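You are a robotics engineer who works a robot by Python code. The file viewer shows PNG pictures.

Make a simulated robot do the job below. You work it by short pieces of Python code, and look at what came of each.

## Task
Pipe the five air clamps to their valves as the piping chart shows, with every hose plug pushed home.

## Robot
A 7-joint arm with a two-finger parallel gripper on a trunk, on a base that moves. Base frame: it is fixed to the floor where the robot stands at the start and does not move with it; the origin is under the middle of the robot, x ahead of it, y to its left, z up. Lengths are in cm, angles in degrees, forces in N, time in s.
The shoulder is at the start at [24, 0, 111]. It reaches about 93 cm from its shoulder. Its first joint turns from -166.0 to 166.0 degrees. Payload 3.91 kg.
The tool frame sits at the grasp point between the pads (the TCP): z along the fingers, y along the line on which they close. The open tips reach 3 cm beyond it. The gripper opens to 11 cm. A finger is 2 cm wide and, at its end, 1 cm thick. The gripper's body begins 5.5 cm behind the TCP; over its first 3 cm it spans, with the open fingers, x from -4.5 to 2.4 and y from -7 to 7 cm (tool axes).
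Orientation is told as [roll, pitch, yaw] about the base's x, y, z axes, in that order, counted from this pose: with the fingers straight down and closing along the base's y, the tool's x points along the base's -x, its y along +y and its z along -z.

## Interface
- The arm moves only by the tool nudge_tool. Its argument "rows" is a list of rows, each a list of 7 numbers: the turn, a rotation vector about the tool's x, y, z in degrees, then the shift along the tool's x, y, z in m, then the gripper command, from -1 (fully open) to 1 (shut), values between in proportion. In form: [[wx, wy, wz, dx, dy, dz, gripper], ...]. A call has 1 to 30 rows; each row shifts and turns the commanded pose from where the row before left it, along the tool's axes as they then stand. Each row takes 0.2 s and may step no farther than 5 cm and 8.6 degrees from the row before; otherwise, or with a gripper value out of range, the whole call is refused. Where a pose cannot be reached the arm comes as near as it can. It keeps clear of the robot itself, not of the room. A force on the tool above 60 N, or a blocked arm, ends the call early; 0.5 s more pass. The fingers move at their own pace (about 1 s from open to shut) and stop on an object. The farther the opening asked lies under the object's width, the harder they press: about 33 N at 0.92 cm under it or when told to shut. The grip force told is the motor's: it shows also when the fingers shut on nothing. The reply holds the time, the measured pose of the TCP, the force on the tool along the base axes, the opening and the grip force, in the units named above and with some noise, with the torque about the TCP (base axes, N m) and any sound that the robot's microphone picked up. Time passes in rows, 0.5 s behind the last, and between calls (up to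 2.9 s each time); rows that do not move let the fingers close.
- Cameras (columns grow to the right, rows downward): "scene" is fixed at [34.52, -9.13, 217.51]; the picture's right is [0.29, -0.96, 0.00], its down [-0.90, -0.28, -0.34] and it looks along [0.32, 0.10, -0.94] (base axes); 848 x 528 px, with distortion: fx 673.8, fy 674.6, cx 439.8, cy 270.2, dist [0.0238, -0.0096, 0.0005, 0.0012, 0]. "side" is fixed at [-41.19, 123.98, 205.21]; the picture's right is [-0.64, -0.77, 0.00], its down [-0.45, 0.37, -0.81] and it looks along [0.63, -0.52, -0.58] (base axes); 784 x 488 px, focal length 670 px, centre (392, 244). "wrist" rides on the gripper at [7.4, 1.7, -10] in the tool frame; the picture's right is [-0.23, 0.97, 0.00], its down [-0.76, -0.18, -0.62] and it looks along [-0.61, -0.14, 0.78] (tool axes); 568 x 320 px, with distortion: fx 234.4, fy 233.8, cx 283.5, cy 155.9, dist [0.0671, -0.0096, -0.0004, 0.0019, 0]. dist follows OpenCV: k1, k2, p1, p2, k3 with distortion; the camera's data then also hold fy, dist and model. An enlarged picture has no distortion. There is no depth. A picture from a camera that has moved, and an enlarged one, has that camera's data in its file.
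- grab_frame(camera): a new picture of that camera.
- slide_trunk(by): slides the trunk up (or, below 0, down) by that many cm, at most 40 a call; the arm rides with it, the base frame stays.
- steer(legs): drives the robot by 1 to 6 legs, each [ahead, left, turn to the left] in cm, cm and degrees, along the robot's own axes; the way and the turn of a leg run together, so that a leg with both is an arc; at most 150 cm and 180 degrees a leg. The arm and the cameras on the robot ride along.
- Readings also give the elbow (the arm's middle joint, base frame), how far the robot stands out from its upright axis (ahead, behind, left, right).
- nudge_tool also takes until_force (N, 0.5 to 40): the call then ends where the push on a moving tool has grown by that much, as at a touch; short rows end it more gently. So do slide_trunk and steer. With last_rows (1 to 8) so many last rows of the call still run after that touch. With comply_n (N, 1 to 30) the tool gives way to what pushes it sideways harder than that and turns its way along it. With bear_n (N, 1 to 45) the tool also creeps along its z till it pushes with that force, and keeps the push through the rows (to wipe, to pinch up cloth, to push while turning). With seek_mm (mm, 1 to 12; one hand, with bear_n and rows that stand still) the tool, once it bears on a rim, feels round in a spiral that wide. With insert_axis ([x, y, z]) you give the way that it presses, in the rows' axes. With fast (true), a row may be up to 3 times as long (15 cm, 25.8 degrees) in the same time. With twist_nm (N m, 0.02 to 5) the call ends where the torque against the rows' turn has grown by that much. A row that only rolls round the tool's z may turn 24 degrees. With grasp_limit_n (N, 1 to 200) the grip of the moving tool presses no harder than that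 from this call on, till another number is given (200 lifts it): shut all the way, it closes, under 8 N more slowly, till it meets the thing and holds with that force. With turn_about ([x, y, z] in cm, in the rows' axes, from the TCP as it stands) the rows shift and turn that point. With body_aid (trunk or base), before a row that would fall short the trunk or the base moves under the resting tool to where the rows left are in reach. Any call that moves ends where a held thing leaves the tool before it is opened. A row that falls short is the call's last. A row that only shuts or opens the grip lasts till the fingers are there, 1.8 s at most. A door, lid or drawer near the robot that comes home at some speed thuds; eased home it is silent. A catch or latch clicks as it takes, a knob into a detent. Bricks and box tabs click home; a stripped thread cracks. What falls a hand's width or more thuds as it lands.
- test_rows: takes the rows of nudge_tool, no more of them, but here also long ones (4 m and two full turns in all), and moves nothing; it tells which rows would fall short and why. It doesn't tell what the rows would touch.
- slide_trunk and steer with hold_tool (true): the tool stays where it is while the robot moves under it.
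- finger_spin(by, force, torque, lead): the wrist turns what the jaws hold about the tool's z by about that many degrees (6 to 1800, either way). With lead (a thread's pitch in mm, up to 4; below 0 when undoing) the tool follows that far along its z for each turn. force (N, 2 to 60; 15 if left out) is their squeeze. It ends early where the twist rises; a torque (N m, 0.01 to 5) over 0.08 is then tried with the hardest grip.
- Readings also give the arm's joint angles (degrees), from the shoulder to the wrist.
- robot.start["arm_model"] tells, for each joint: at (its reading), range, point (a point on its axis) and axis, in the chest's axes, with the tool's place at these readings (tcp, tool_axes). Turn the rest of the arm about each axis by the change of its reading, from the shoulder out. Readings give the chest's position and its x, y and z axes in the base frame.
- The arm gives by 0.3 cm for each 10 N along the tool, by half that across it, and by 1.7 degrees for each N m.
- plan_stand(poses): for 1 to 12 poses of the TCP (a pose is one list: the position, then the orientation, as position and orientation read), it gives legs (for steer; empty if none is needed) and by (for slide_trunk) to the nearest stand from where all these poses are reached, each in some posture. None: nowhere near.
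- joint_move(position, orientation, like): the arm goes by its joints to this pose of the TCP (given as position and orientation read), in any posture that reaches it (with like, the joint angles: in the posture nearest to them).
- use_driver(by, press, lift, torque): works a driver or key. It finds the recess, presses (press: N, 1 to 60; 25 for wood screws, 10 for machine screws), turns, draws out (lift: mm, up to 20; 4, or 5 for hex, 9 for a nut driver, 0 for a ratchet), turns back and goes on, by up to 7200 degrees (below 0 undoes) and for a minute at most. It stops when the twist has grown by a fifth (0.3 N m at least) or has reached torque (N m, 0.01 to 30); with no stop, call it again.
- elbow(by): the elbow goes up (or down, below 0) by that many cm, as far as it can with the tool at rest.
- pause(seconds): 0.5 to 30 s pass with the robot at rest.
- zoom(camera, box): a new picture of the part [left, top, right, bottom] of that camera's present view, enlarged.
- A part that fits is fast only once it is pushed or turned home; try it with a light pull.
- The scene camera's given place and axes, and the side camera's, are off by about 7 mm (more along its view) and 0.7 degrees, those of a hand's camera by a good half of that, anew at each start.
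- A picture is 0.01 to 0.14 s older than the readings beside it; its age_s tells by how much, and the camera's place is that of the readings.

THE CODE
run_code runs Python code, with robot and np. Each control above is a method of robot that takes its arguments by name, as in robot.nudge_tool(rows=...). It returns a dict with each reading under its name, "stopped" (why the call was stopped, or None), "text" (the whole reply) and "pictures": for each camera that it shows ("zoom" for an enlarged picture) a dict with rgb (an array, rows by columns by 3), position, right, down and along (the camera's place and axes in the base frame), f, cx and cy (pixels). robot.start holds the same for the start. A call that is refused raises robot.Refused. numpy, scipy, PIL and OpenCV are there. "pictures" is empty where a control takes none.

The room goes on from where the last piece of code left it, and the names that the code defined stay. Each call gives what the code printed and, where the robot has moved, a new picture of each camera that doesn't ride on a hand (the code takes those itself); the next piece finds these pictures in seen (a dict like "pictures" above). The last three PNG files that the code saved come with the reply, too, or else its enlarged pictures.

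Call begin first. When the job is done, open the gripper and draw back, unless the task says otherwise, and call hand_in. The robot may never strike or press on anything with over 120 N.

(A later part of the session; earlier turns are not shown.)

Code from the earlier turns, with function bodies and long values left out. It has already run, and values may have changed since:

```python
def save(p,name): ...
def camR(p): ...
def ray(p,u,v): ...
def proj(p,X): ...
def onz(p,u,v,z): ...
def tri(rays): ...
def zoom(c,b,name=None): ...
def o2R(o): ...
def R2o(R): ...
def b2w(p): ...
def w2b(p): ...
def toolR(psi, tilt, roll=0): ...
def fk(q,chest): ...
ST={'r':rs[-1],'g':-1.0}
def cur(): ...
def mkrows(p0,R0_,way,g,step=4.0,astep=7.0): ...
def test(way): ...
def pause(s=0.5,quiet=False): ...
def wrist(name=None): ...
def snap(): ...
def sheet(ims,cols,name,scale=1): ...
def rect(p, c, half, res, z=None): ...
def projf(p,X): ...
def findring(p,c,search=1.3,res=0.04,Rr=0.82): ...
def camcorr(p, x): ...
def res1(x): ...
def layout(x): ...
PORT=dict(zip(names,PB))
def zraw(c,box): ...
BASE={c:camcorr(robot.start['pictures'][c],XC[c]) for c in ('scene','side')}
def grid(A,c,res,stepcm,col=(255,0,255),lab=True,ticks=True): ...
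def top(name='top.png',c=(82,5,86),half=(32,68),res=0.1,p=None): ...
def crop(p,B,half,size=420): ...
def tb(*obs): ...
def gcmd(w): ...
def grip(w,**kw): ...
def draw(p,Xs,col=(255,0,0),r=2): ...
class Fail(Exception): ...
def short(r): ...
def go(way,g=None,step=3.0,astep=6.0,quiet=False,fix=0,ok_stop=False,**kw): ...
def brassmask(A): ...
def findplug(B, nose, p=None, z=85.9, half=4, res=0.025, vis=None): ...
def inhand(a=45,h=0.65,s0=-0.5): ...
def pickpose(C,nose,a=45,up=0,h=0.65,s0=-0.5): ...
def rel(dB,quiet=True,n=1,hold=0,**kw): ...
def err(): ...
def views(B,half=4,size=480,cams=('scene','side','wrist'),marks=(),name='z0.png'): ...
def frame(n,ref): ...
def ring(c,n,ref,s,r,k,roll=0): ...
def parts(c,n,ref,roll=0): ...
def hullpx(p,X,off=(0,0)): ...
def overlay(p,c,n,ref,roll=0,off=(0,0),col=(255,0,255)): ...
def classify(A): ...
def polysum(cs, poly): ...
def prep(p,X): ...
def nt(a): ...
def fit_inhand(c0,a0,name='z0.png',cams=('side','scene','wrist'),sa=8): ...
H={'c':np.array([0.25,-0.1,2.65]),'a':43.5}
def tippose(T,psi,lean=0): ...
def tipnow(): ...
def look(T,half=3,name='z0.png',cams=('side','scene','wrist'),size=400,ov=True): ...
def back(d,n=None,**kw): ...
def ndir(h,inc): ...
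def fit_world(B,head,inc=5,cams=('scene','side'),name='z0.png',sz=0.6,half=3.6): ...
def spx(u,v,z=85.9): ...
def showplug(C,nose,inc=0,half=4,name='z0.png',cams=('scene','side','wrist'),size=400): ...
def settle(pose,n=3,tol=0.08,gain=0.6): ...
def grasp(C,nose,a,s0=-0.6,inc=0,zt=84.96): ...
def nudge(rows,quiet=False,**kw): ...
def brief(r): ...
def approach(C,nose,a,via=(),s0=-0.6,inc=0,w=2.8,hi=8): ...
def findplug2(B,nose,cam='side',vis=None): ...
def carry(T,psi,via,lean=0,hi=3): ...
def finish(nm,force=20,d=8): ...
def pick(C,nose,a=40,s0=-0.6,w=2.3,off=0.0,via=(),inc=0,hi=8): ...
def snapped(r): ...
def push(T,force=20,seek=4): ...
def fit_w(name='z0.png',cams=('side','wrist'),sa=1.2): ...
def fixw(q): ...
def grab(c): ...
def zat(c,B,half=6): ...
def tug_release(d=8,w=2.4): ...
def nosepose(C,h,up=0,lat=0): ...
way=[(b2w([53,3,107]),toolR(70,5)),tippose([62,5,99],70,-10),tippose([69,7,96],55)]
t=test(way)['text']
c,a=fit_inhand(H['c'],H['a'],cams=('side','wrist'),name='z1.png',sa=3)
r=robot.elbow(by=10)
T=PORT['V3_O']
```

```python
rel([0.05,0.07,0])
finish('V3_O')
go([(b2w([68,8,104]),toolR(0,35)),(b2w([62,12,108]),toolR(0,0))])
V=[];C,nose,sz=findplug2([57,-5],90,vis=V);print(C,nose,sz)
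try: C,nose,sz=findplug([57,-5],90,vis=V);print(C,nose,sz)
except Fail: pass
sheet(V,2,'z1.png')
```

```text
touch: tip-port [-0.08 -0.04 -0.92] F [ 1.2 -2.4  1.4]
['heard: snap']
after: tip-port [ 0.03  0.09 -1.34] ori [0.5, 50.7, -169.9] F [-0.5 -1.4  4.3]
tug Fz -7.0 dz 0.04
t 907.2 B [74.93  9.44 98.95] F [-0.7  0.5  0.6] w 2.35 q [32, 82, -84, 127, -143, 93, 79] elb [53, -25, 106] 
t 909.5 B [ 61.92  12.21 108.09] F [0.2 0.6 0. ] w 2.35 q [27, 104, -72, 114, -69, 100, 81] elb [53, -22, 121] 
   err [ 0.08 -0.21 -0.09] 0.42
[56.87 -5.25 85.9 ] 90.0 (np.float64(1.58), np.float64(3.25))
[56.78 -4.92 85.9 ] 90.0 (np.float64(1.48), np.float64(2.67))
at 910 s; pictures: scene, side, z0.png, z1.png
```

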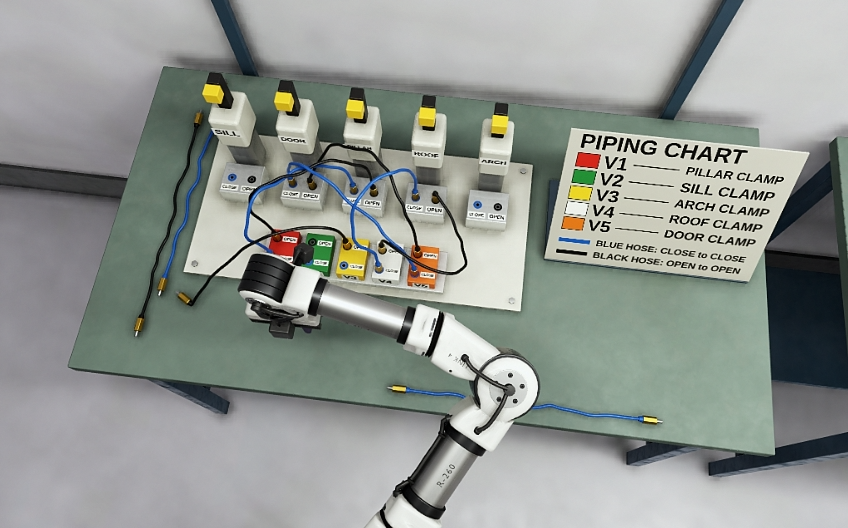

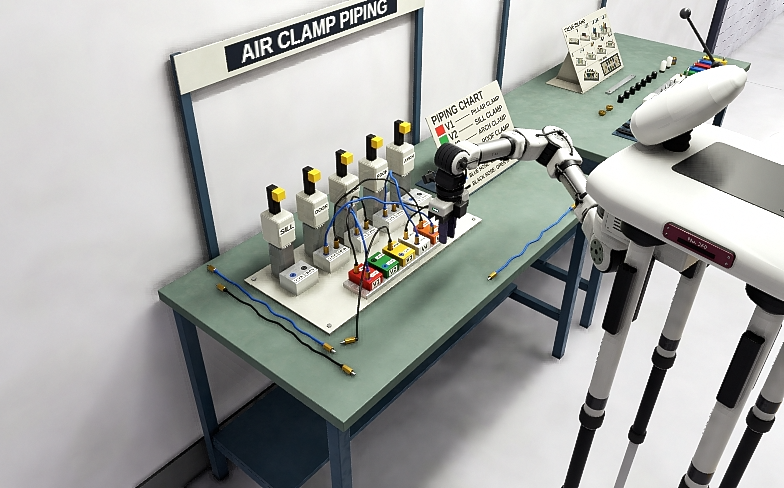

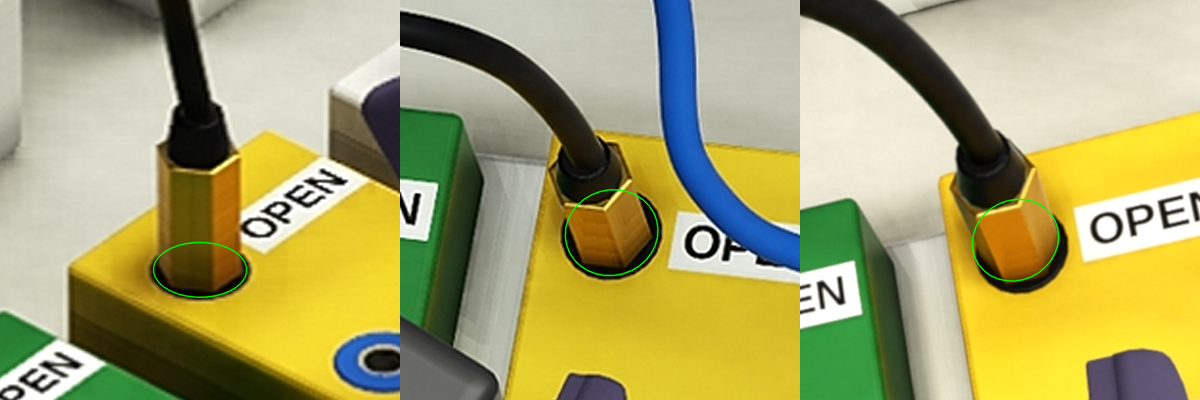

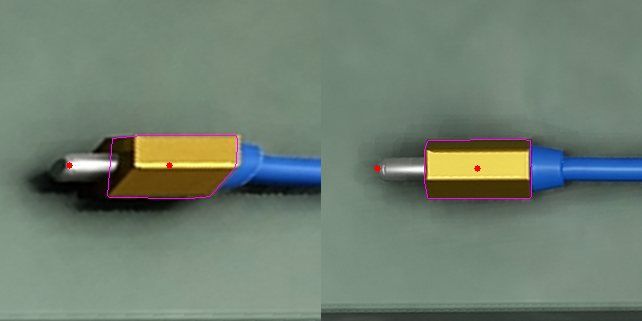

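```python
T=PORT['V3_C']
via=[(b2w([59,4,106]),toolR(-45,-5)),(b2w([57,-3,102]),toolR(-85,-25))]
H['c'],H['a']=np.array([0.1,-0.05,2.8]),40
t=test(via+[pickpose(C,nose,40),(b2w([63,0,99]),toolR(-75,0)),tippose([70,6,95],-45),tippose(T,-20)])['text'];print(t)
if 'every row' in t:
    pick(C,nose,40,s0=-0.7,w=2.6,via=via)
    go([(b2w([63,0,99]),toolR(-75,0)),tippose([70,6,95],-45)],step=2.5);pause(quiet=True)
    H['c'],H['a']=fit_w(cams=('wrist',),name='z1.png')
    carry(T,-20,[tippose([75,9,93.5],-25)],hi=2);pause(quiet=True)
    look(T,half=3.5)
```

```text
every row is in reach
t 915.7 B [56.78 -6.8  89.26] F [-0.5  0.2  0.6] w 2.59 q [82, 75, -94, 129, -71, 72, 124] elb [26, -39, 102] 
   err [0.   0.02 0.13] 0.2
settle [0.   0.02 0.13]
corner z 85.06 stopped
t 919.6 B [56.85 -6.73 88.  ] F [0.2 0.  0.1] w 1.33 q [81, 75, -96, 128, -72, 72, 123] elb [26, -39, 101] 
nominal in hand {'c': array([ 0.1 , -0.1 ,  2.61]), 'a': 40}
t 926.6 B [68.71  7.24 99.4 ] F [ 0.7 -0.1  0.1] w 1.33 q [15, 118, -104, 123, -106, 102, 139] elb [54, -15, 127] 
   err [-0.22  0.17 -0.3 ] 0.21
inhand c [0.16 0.02 2.67] a 40.1 d(m,y,n) [ 0.08  0.09 -0.  ] roll 1 J -0.73
t 930.0 B [76.97 10.11 95.5 ] F [-0.4 -1.1 -0.2] w 1.33 q [18, 108, -105, 117, -128, 87, 116] elb [55, -18, 122] 
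   err [ 0.06 -0.05 -0.07] 0.46
settle [ 0.01  0.   -0.03]
at 932 s; pictures: scene, side, z1.png, z0.png
```

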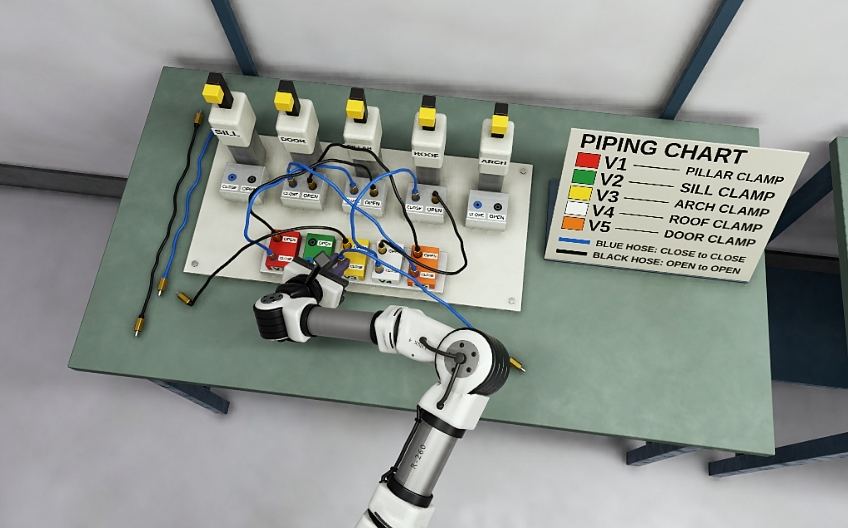

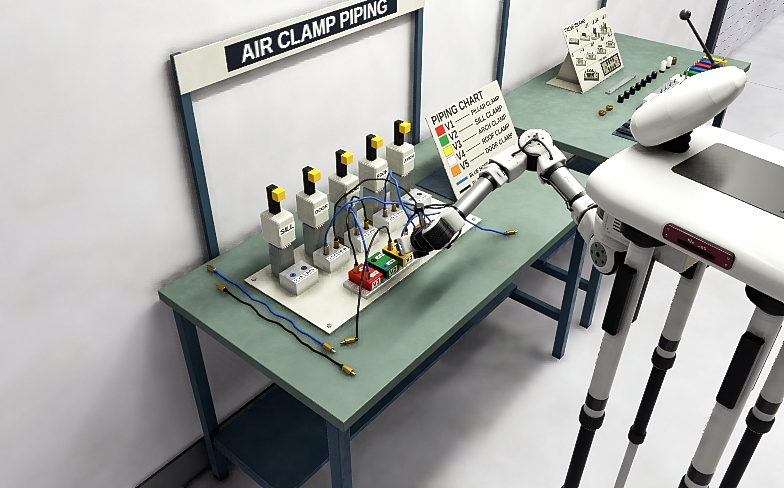

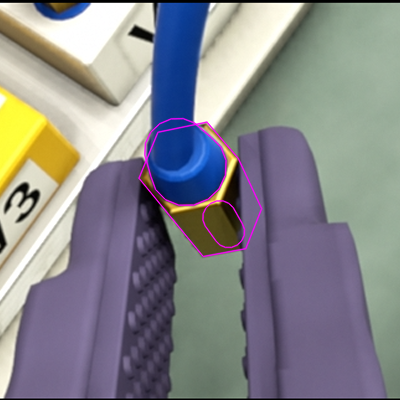

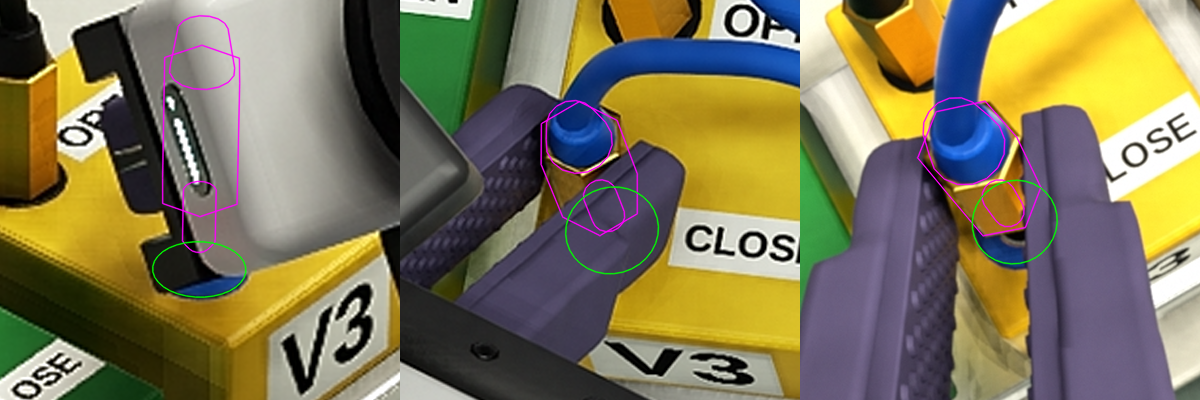

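```python
finish('V3_C')
go([(b2w([64,18,104]),toolR(-20,30)),(b2w([60,34,110]),toolR(0,0))])
V=[];C,nose,sz=findplug(spx(515,364)[:2],-120,vis=V);print(C,nose,sz)
top(c=(78,-8,86),half=(26,34),res=0.08)
```

```text
touch: tip-port [-0.09 -0.05 -0.64] F [ 0.3 -0.8  0.8]
['heard: snap']
after: tip-port [-0.02  0.06 -1.11] ori [-0.1, 50.7, 169.9] F [-1.7 -1.1  3. ]
tug Fz -8.5 dz -0.04
t 948.1 B [71.02 12.17 98.97] F [ 0.4 -0.2 -0.1] w 2.32 q [18, 111, -99, 125, -122, 95, 120] elb [56, -17, 123] 
t 950.6 B [ 60.44  34.12 109.95] F [-0.5  0.3 -0.7] w 2.32 q [-10, 106, -77, 88, -74, 103, 92] elb [58, -1, 122] 
   err [-0.44 -0.12  0.05] 0.25
[ 64.69 -26.84  85.9 ] -121.0 (np.float64(1.5), np.float64(2.63))
at 951 s; pictures: scene, side, z0.png, top.png
```

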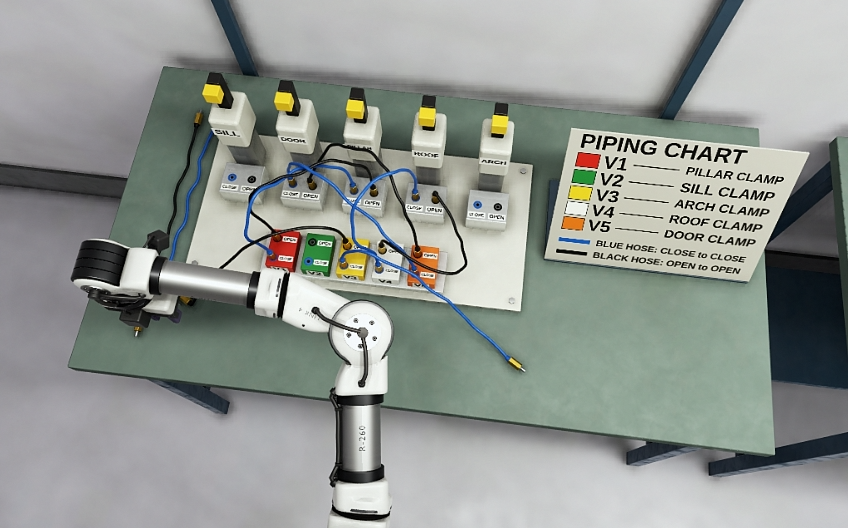

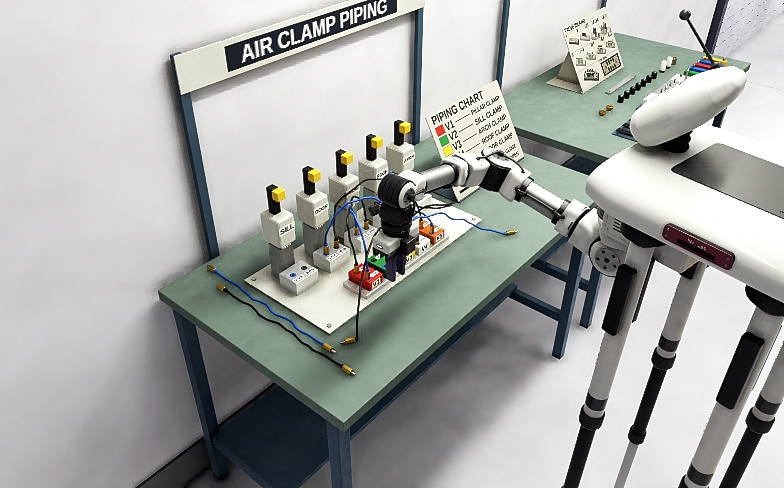

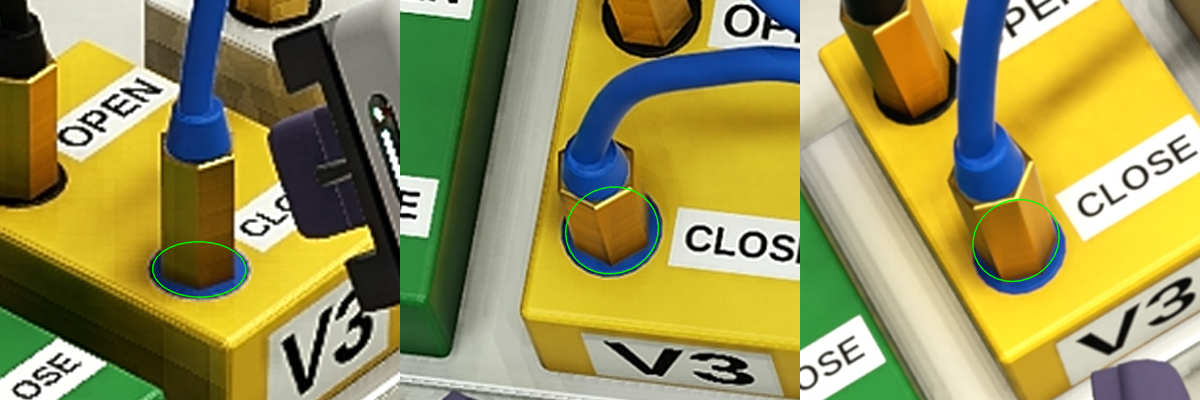

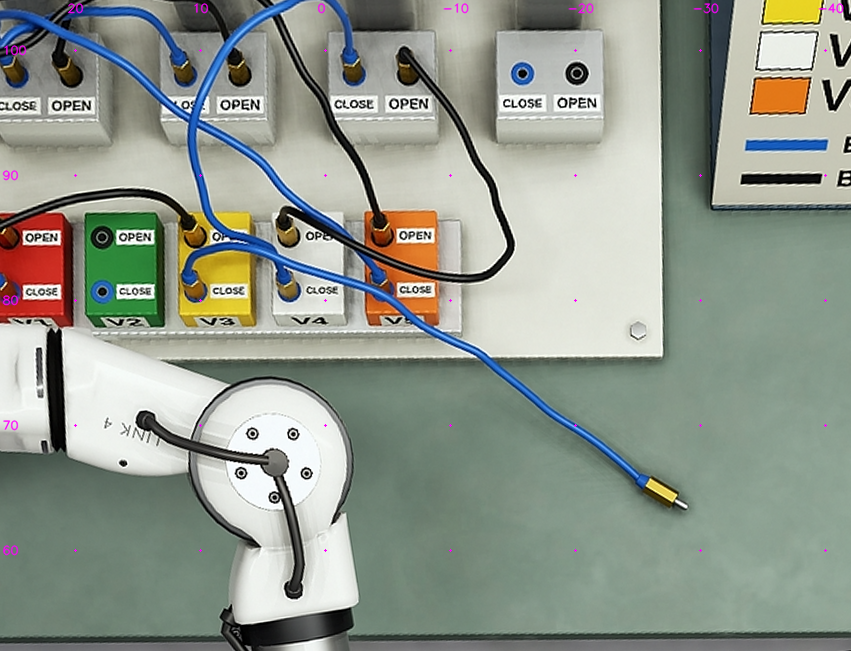

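```python
print(tb((BASE['scene'],(545,258)),(BASE['side'],(459,201))),tb((BASE['scene'],(571,128)),(BASE['side'],(425,116))))
T=PORT['ARCH_C']
pick(C,nose,40,s0=-0.65,w=2.6,via=[(b2w([60,5,112]),toolR(30,0)),(b2w([62,-24,106]),toolR(58,-20))])
go([(b2w([66,-24,100]),toolR(56,0)),tippose([68,-19,100],50,-10)],step=2.5);pause(quiet=True)
c,a=fit_inhand(H['c'],H['a'],cams=('side','wrist'),name='z1.png',sa=3)
if np.linalg.norm(c-H['c'])<0.45: H['c'],H['a']=c*[1,0,1]+[0,-0.05,0],a
way=[tippose([75,-16,108],40,-10),tippose([85,-16,109],30,-5),tippose([93,-16,105],25)]
t=test(way+[tippose(T,25)])['text'];print(t)
if 'every row' in t: go(way,step=2,until_force=6)
```

```text
(array([ 87.56, -31.1 ,  86.24]), [0.05, 0.05]) (array([102.7 , -30.74, 112.46]), [0.13, 0.13])
t 957.5 B [ 65.74 -25.35  89.59] F [0.4 0.3 0.6] w 2.56 q [48, 107, -113, 103, -91, 102, -18] elb [45, -32, 120] 
   err [-0.12  0.07 -0.2 ] 0.25
settle [ 0.05  0.05 -0.21]
corner z 85.03 stopped
t 962.3 B [ 65.62 -25.13  87.97] F [ 0.1 -0.2  0.1] w 1.38 q [48, 105, -114, 103, -92, 101, -18] elb [45, -32, 119] 
nominal in hand {'c': array([-0.07, -0.1 ,  2.84]), 'a': 40}
t 968.5 B [ 67.2  -20.1  104.75] F [ 0.3  0.7 -1.3] w 1.38 q [83, 88, -74, 115, -66, 69, -28] elb [25, -40, 111] 
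   err [-0.    0.03 -0.07] 0.33
inhand c [ 0.05 -0.01  2.77] a 40.0 roll 0 offs [-0.1  -0.16] J -2.1
every row is in reach
t 981.0 B [ 91.03 -16.95 109.15] F [-0.2  1.2 -0.8] w 1.38 q [53, 97, -81, 85, -82, 49, -2] elb [43, -35, 116] 
   err [ 0.04 -0.01  0.09] 0.43
at 981 s; pictures: scene, side, z1.png
```

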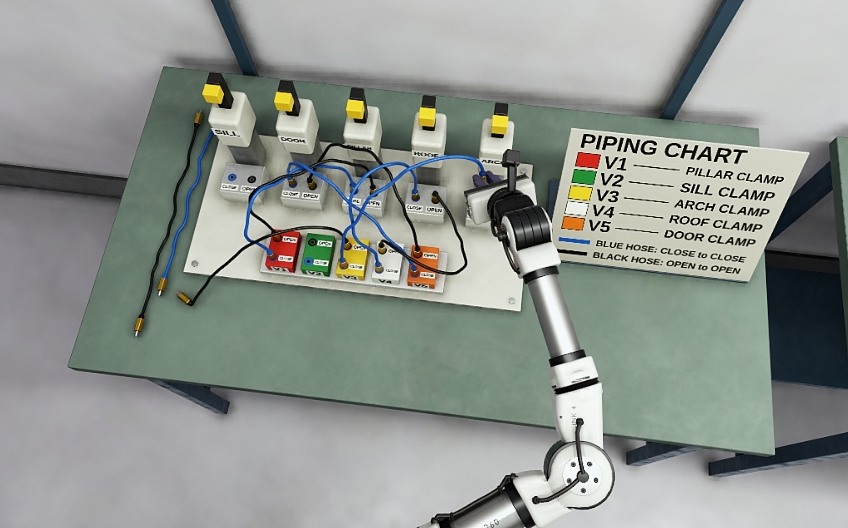

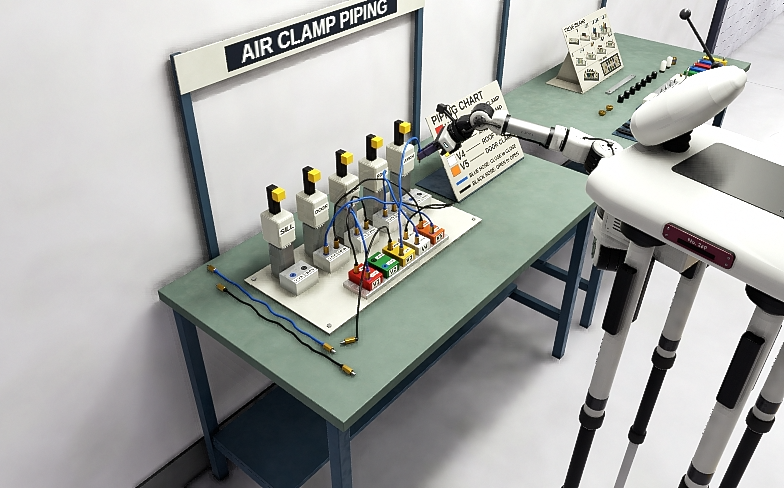

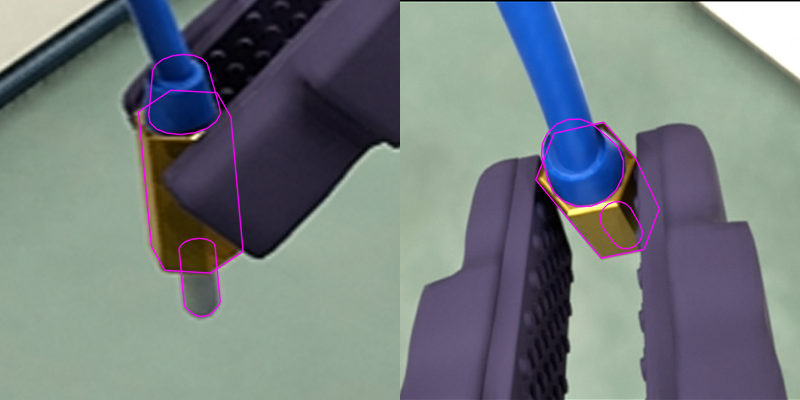

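```python
go(tippose(T+[0,0,5],25),step=1.5,until_force=6,quiet=True)
carry(T,25,[]);pause(quiet=True)
look(T,half=3.5)
```

```text
t 987.5 B [ 93.89 -17.05  95.4 ] F [-0.4 -1.1 -0.1] w 1.38 q [49, 87, -90, 81, -88, 40, -6] elb [45, -34, 109] 
   err [0.   0.27 0.16] 0.1
settle [ 0.07 -0.02 -0.07]
at 990 s; pictures: scene, side, z0.png
```

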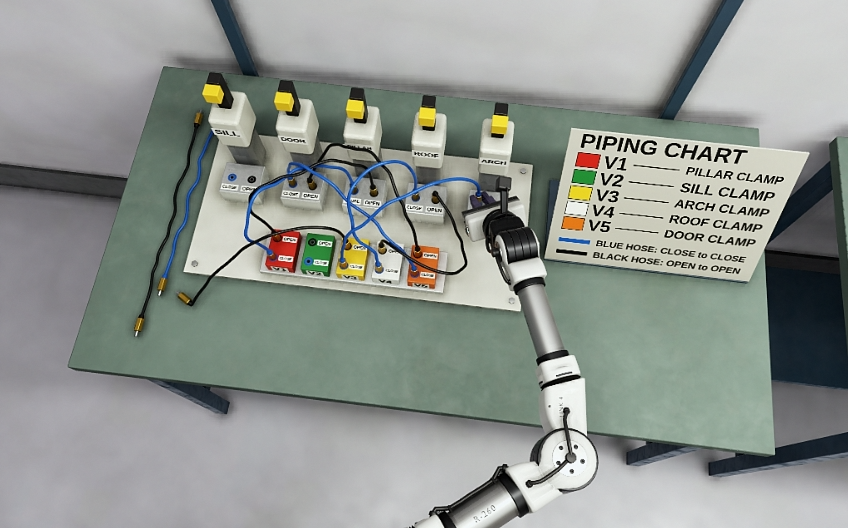

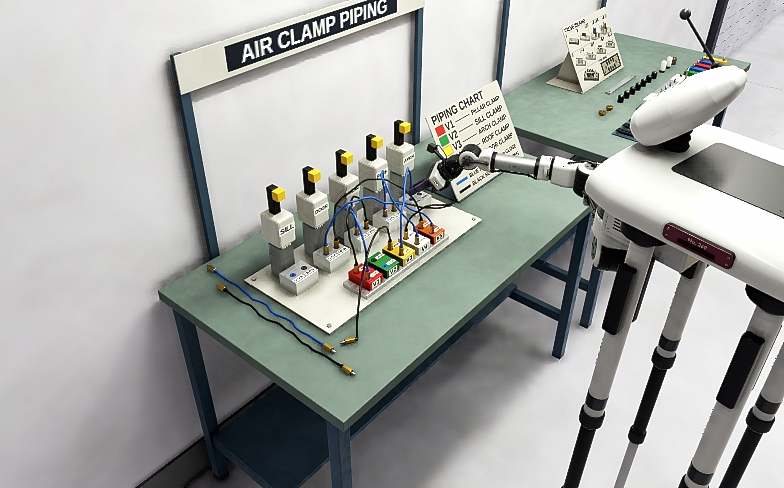

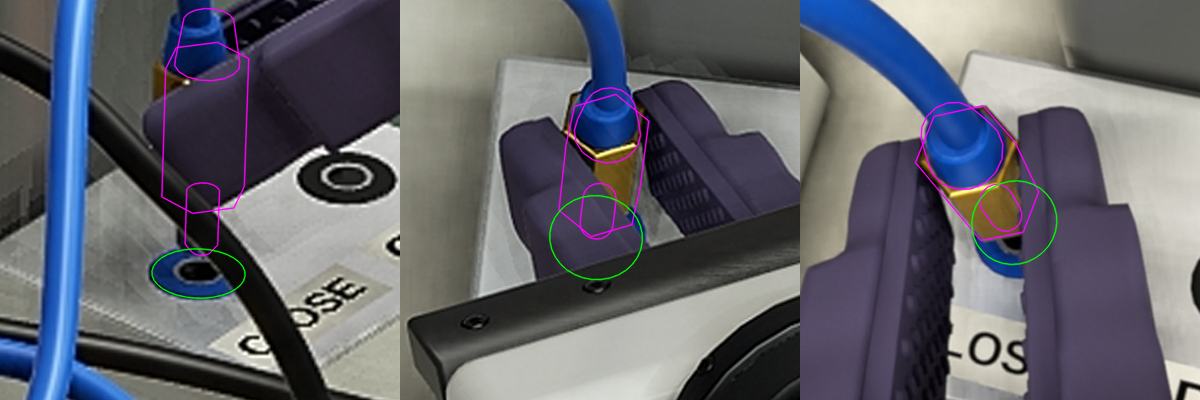

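```python
rel([-0.1,-0.03,0])
finish('ARCH_C')
go((b2w([76,-22,108]),toolR(30,35)),until_force=6,quiet=True)
go((b2w([62,-12,110]),toolR(30,10)))
V=[];C,nose,sz=findplug(spx(185,298)[:2],45,vis=V);print(C,nose,sz)
top(c=(72,38,85.9),half=(12,16),res=0.04)
```

```text
touch: tip-port [-0.05 -0.06 -0.61] F [ 1.  -0.1  3.9]
['heard: snap']
after: tip-port [-0.06 -0.02 -1.25] ori [0.5, 52.1, -144.6] F [-4.2 -1.5  5.7]
tug Fz -5.1 dz 0.0
t 1004.9 B [ 88.18 -19.41  98.68] F [-0.1 -0.4 -0.1] w 2.35 q [60, 89, -88, 94, -89, 40, -3] elb [39, -37, 110] 
t 1013.3 B [ 61.78 -11.71 109.99] F [-0.5 -0.1 -0.5] w 2.35 q [71, 108, -68, 122, -66, 88, 17] elb [32, -37, 124] 
   err [ 0.22 -0.29  0.01] 0.58
[69.53 41.38 85.9 ] 59.5 (np.float64(1.47), np.float64(2.98))
at 1013 s; pictures: scene, side, z0.png, top.png
```

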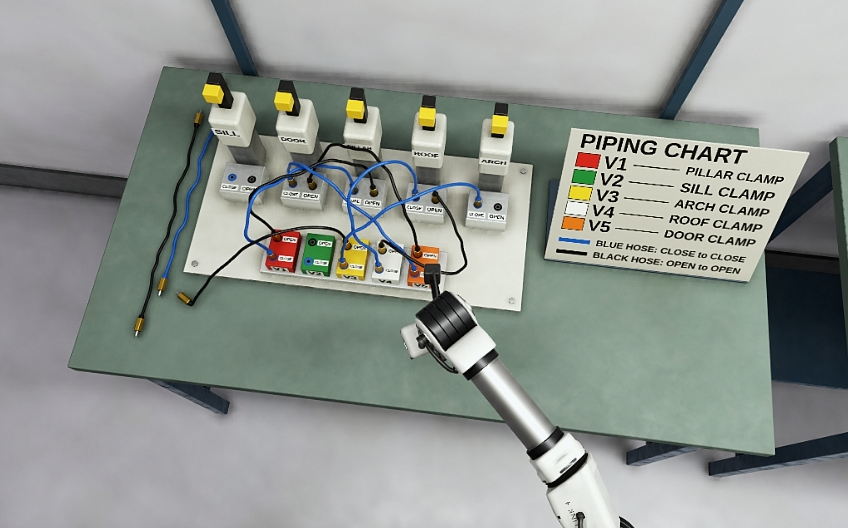

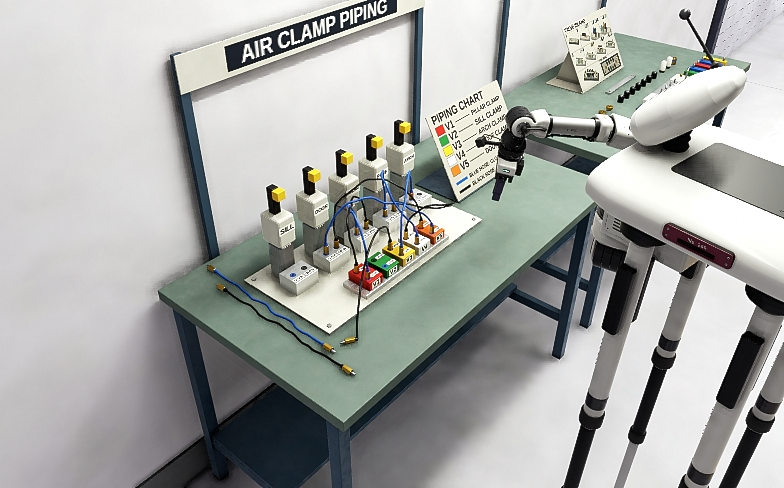

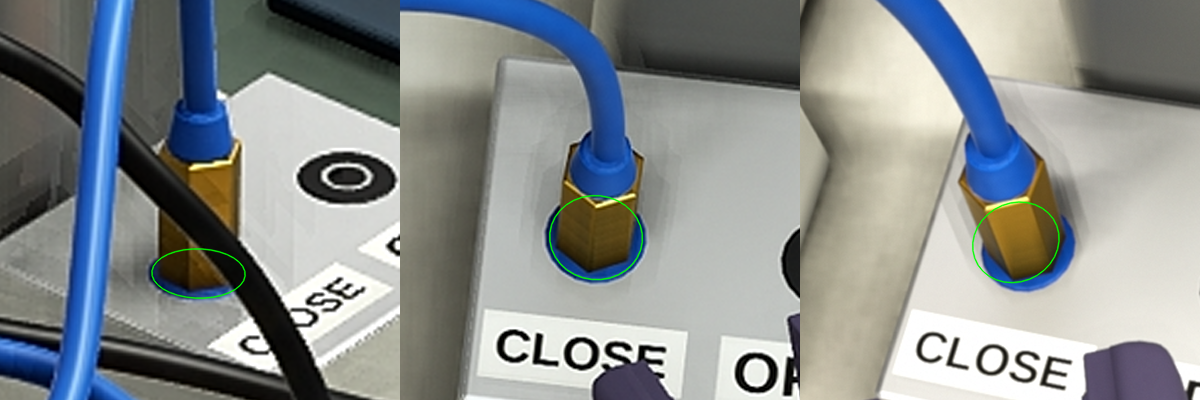

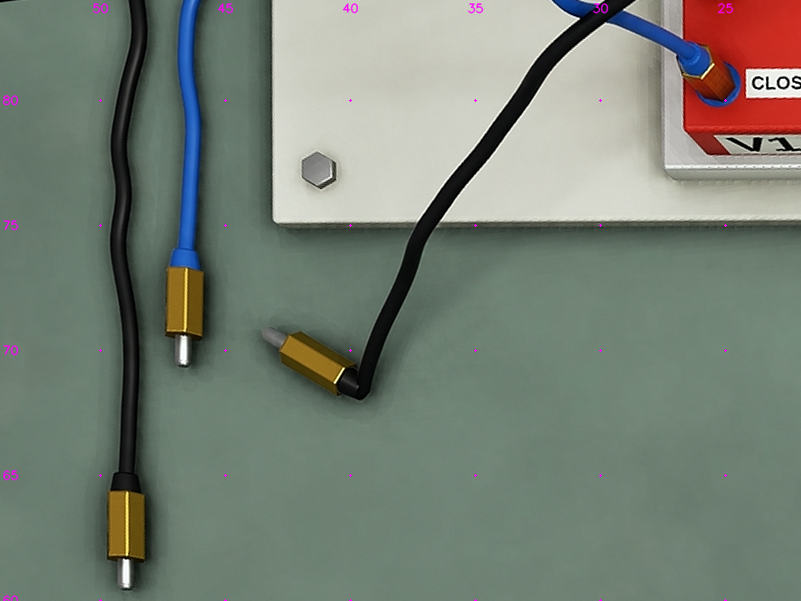

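```python
C_,n_,i_=fit_world(C,nose,name='z1.png',half=4.5)
```

```text
plug [69.43 41.2  86.08] head 59.3 inc -0.3 roll -9 J -6.86
at 1013 s; pictures: z1.png
```

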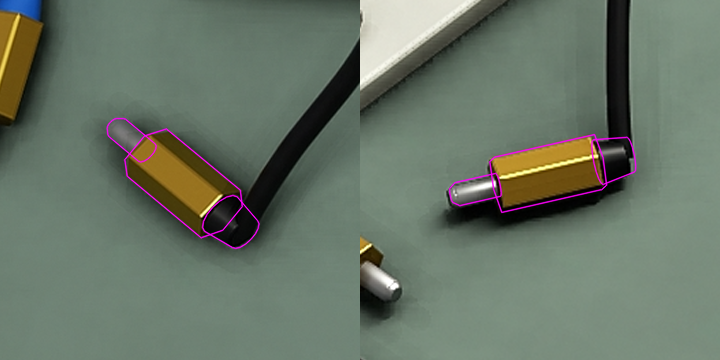

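```python
def relay(C,nose,C2,h2,via,flip=False):
    def npose(C,h,up=0): 
        p,R=nosepose(C,h,up);return p,toolR(h+(180 if flip else 0),0)
    way=list(via)+[npose(C,nose,5)]
    t=test(way+[npose(C,nose),npose((C+C2)/2,(nose+h2)/2,3),npose(C2,h2)])['text']
    if 'every row' not in t: print(t);raise Fail('reach')
    go(way,g=gcmd(1.6),quiet=True);go(npose(C,nose,1.6),step=1,until_force=5,quiet=True);print(settle(npose(C,nose,1.6),tol=0.12))
    r=rel([0,0,-2.0],n=13,until_force=3);z=cur()[0][2];print('touch z',z)
    if z>88.85: raise Fail('touched high')
    rel([0,0,0.05]);r=grip(0)
    if not 0.35<r['width']<0.75: raise Fail('width')
    rel([0,0,2.5],n=3)
    go([npose((C+C2)/2,(nose+h2)/2,3),npose(C2,h2,2)],step=1.5,until_force=6,quiet=True)
    rel([0,0,-2.6],n=16,until_force=3,quiet=False);rel([0,0,0.06])
    grip(1.6);rel([0,0,8],n=5)
C=np.array([69.5,41.33,85.9]);nose=59.4;C2=np.array([61.2,42.2,85.9])
relay(C,nose,C2,140,[(b2w([62,15,108]),toolR(45,0)),(b2w([66,40,104]),toolR(59,0))])
go([(b2w([60,30,106]),toolR(70,0)),(b2w([62,5,108]),toolR(20,0))],quiet=True);pause(2,quiet=True)
V=[];C,nose,sz=findplug(C2[:2],140,vis=V);print(C,nose,sz);sheet(V,1,'z0.png')
```

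```text
[0.15 0.07 0.02]
touch z 87.95
t 1026.0 B [70.8  43.39 87.95] F [-0.1  0.1 -0.1] w 0.47 q [-28, 93, -102, 55, -81, 83, 14] elb [57, 10, 113] 
t 1035.9 B [59.31 43.69 88.02] F [-0.5 -0.1  0.3] w 0.47 q [-24, 94, -99, 80, -85, 82, -47] elb [58, 8, 113] STOP:stopped in row 16: the force on the tool changed by as much as was asked; the commanded po
t 1037.2 B [59.35 43.68 88.02] F [ 0.   0.1 -0.5] w 1.55 q [-24, 94, -99, 80, -84, 82, -47] elb [58, 8, 113] 
[61.   42.16 85.9 ] 140.25 (np.float64(1.48), np.float64(2.72))
at 1045 s; pictures: scene, side, z0.png
```

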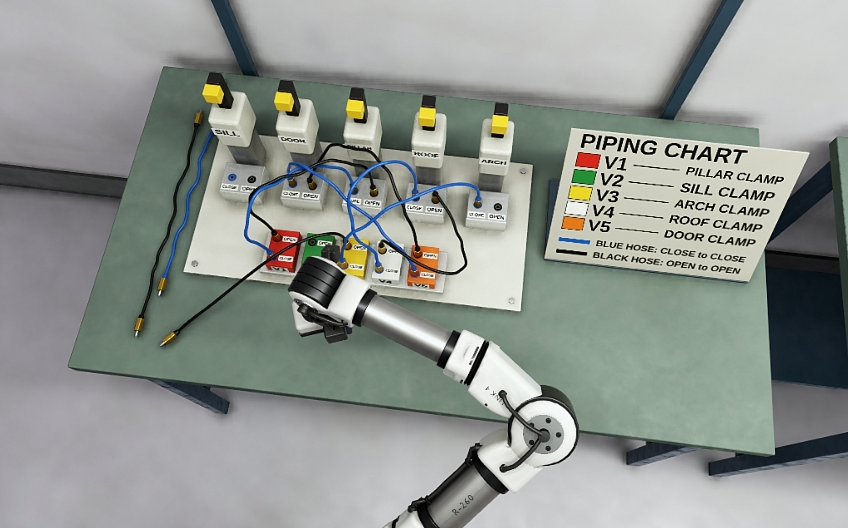

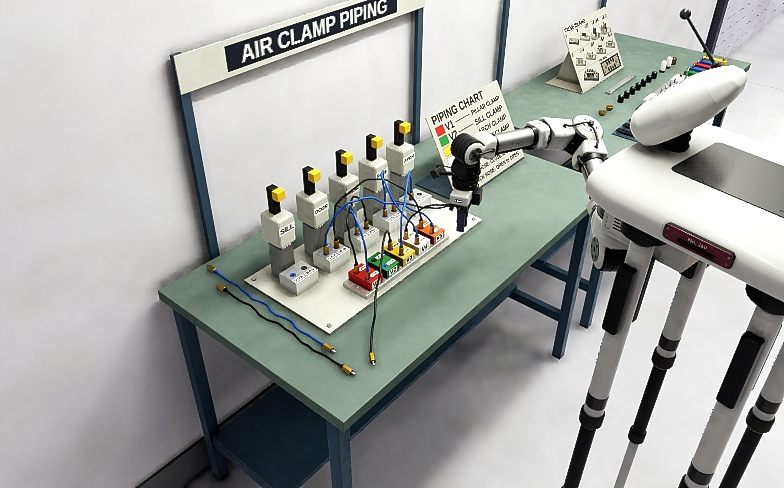

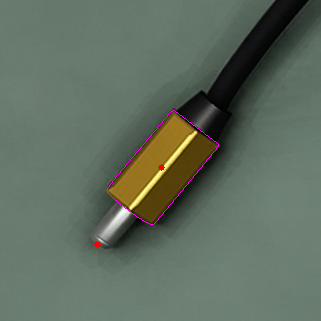

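```python
T=PORT['ARCH_O']
pick(C,nose,40,s0=-0.7,w=2.5,via=[(b2w([60,25,108]),toolR(-10,0)),(b2w([60,38,104]),toolR(-40,-20))])
go([(b2w([63,37,99]),toolR(-42,0)),tippose([65,32,100],-42,-20)],step=2.5);pause(quiet=True)
H['c'],H['a']=fit_w(cams=('wrist',))
way=[tippose([63,20,111],-25,-40),tippose([63,5,116],5,-40),tippose([72,-10,116],40,-25),tippose([84,-17,113],30,-10),tippose([93,-19.5,106],18)]
t=test(way+[tippose(T-[0,0,1.5],18)])['text'];print(t)
if 'every row' in t: go(way,step=2,until_force=6)
```

```text
t 1051.1 B [62.3  40.92 89.28] F [-0.5  0.6 -0.8] w 2.46 q [-9, 80, -88, 75, -62, 75, 109] elb [59, -1, 106] 
   err [0.14 0.05 0.11] 0.26
settle [-0.09  0.11 -0.12]
corner z 85.04 stopped
t 1056.7 B [62.44 41.07 87.99] F [0.2 0.3 0.2] w 1.35 q [-10, 80, -88, 74, -62, 74, 107] elb [59, -1, 105] 
nominal in hand {'c': array([ 0.06, -0.1 ,  2.75]), 'a': 40}
t 1062.3 B [ 64.63  32.34 104.89] F [ 0.2 -0.3 -0.4] w 1.35 q [-17, 116, -100, 90, -85, 102, 134] elb [56, 3, 127] 
   err [-0.11 -0.   -0.19] 0.3
inhand c [ 0.16 -0.03  2.78] a 39.5 d(m,y,n) [ 0.09  0.04 -0.06] roll -3 J -0.77
every row is in reach
t 1093.3 B [ 90.77 -20.24 110.39] F [-0.3 -0.5 -0.3] w 1.35 q [51, 84, -64, 86, -102, 65, 4] elb [44, -34, 109] 
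   err [ 0.11 -0.   -0.25] 0.3
at 1093 s; pictures: scene, side, z0.png
```

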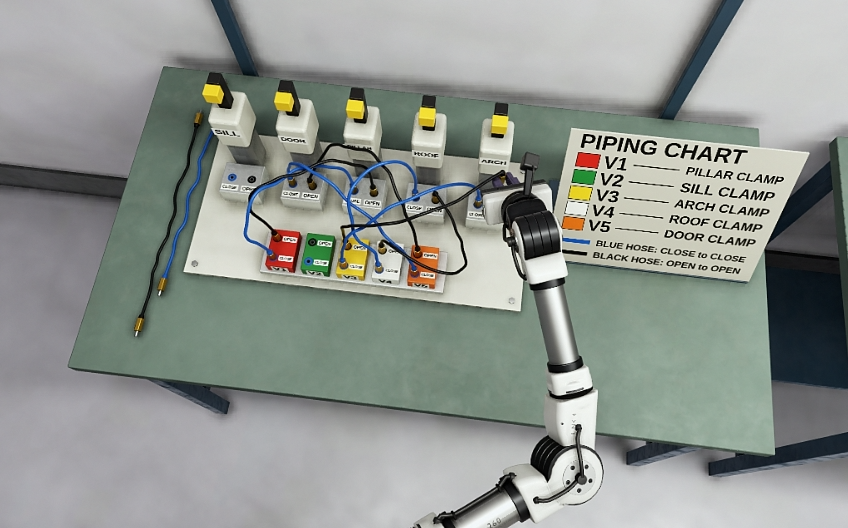

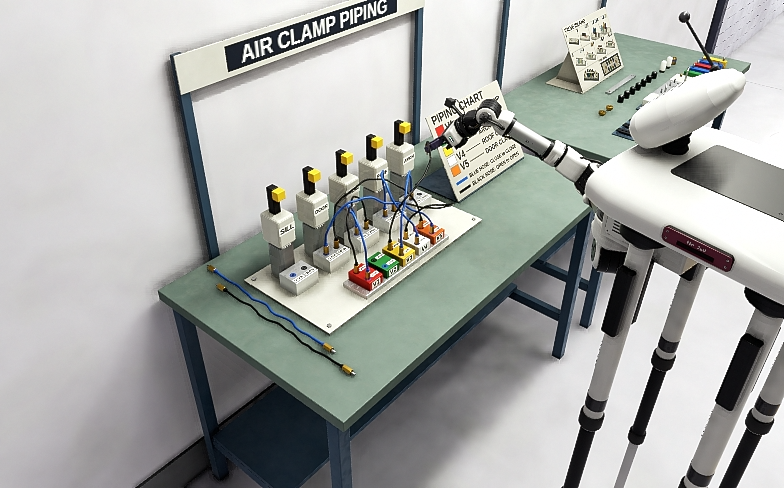

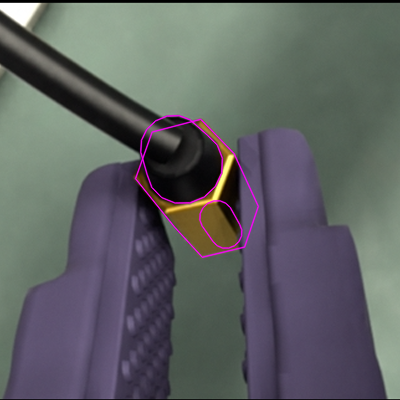

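```python
pause(quiet=True)
views(np.array([87,-5,101.]),19,size=520,cams=('scene','side'),name='z2.png');
go(tippose(T+[0,0,4],18),step=1.5,until_force=6,quiet=True);pause(quiet=True)
H['c'],H['a']=fit_w(cams=('side','wrist'),name='z1.png')
carry(T,18,[]);pause(quiet=True)
look(T,half=3.5)
```

```text
inhand c [ 0.15 -0.03  2.81] a 39.2 d(m,y,n) [0.01 0.02 0.03] roll -2 J -0.72
t 1101.5 B [ 93.71 -20.72  95.63] F [-0.1  0.  -0.9] w 1.35 q [50, 73, -72, 82, -110, 53, -1] elb [44, -33, 101] 
   err [-0.   -0.04 -0.15] 0.5
settle [ 0.06 -0.1   0.12]
at 1103 s; pictures: scene, side, z2.png, z1.png, z0.png
```

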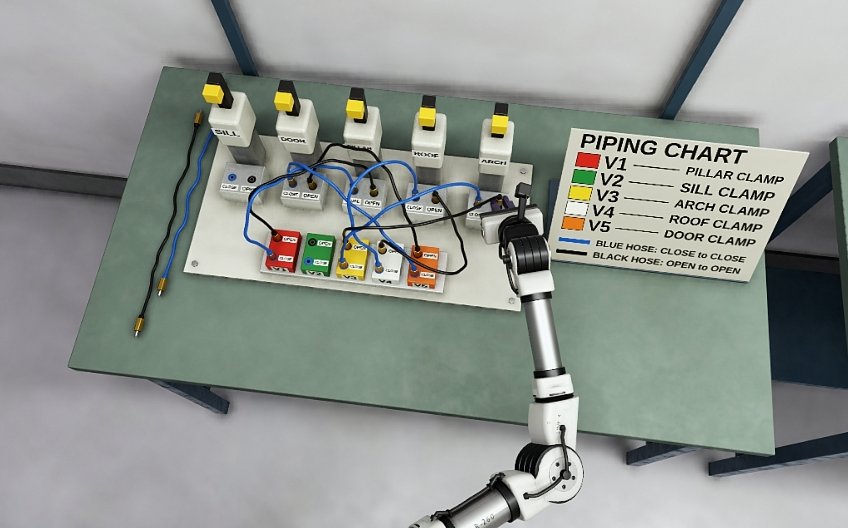

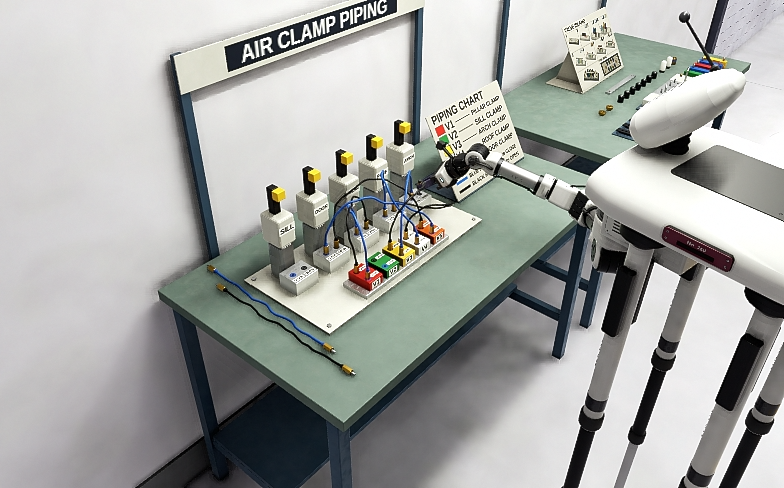

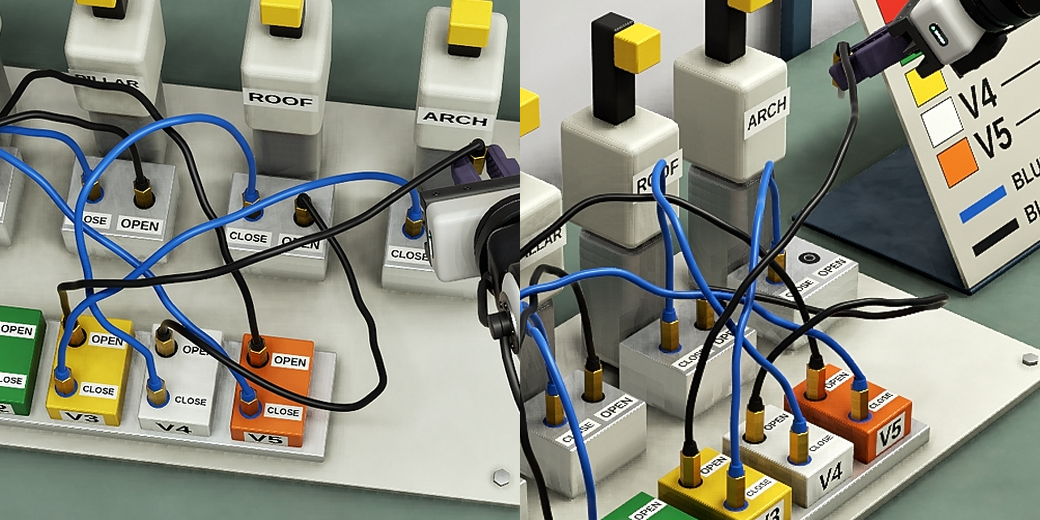

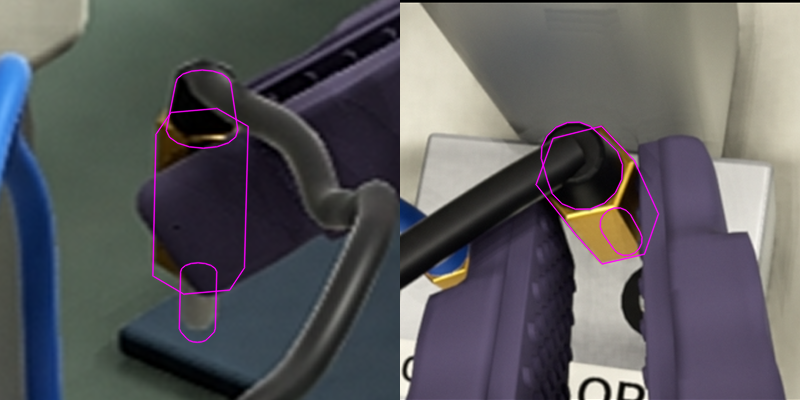

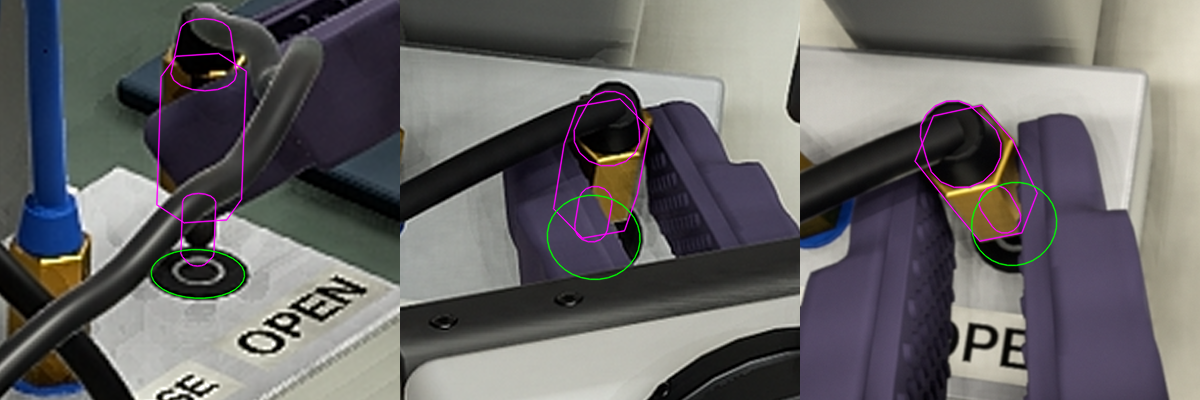

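```python
rel([-0.08,0.12,0])
finish('ARCH_O')
go((b2w([76,-22,108]),toolR(25,35)),until_force=6,quiet=True)
go((b2w([62,-12,110]),toolR(30,10)))
views(np.array([86,12,98.]),24,size=600,cams=('scene','side'),name='z1.png');
```

```text
touch: tip-port [-0.05  0.22 -0.32] F [0.9 0.6 2.9]
t 1109.9 B [ 93.5  -20.77  93.3 ] F [ 0.9 -0.9  7.2] w 1.35 q [51, 70, -74, 84, -113, 50, 0] elb [43, -32, 99] STOP:stopped in row 10: it sank and bears again, or is held from two sides; the commanded pose 
    ['the tool went since the first touch: [-0.09, -0.01, -0.87]', 'heard: snap']
after seek [-0.02 -0.04 -1.49]
after: tip-port [-0.02 -0.04 -1.49] ori [1.0, 53.1, -152.4] F [-0.9  0.1  3.8]
tug Fz -6.5 dz 0.04
t 1117.0 B [ 87.22 -22.67  98.25] F [-0.7 -0.1 -0.1] w 2.33 q [61, 71, -72, 96, -111, 56, 3] elb [38, -36, 100] 
t 1125.1 B [ 61.68 -12.   109.93] F [ 0.4 -0.3  0. ] w 2.33 q [67, 100, -62, 122, -70, 98, 20] elb [34, -38, 118] 
   err [0.32 0.   0.07] 0.33
at 1125 s; pictures: scene, side, z0.png, z1.png
```

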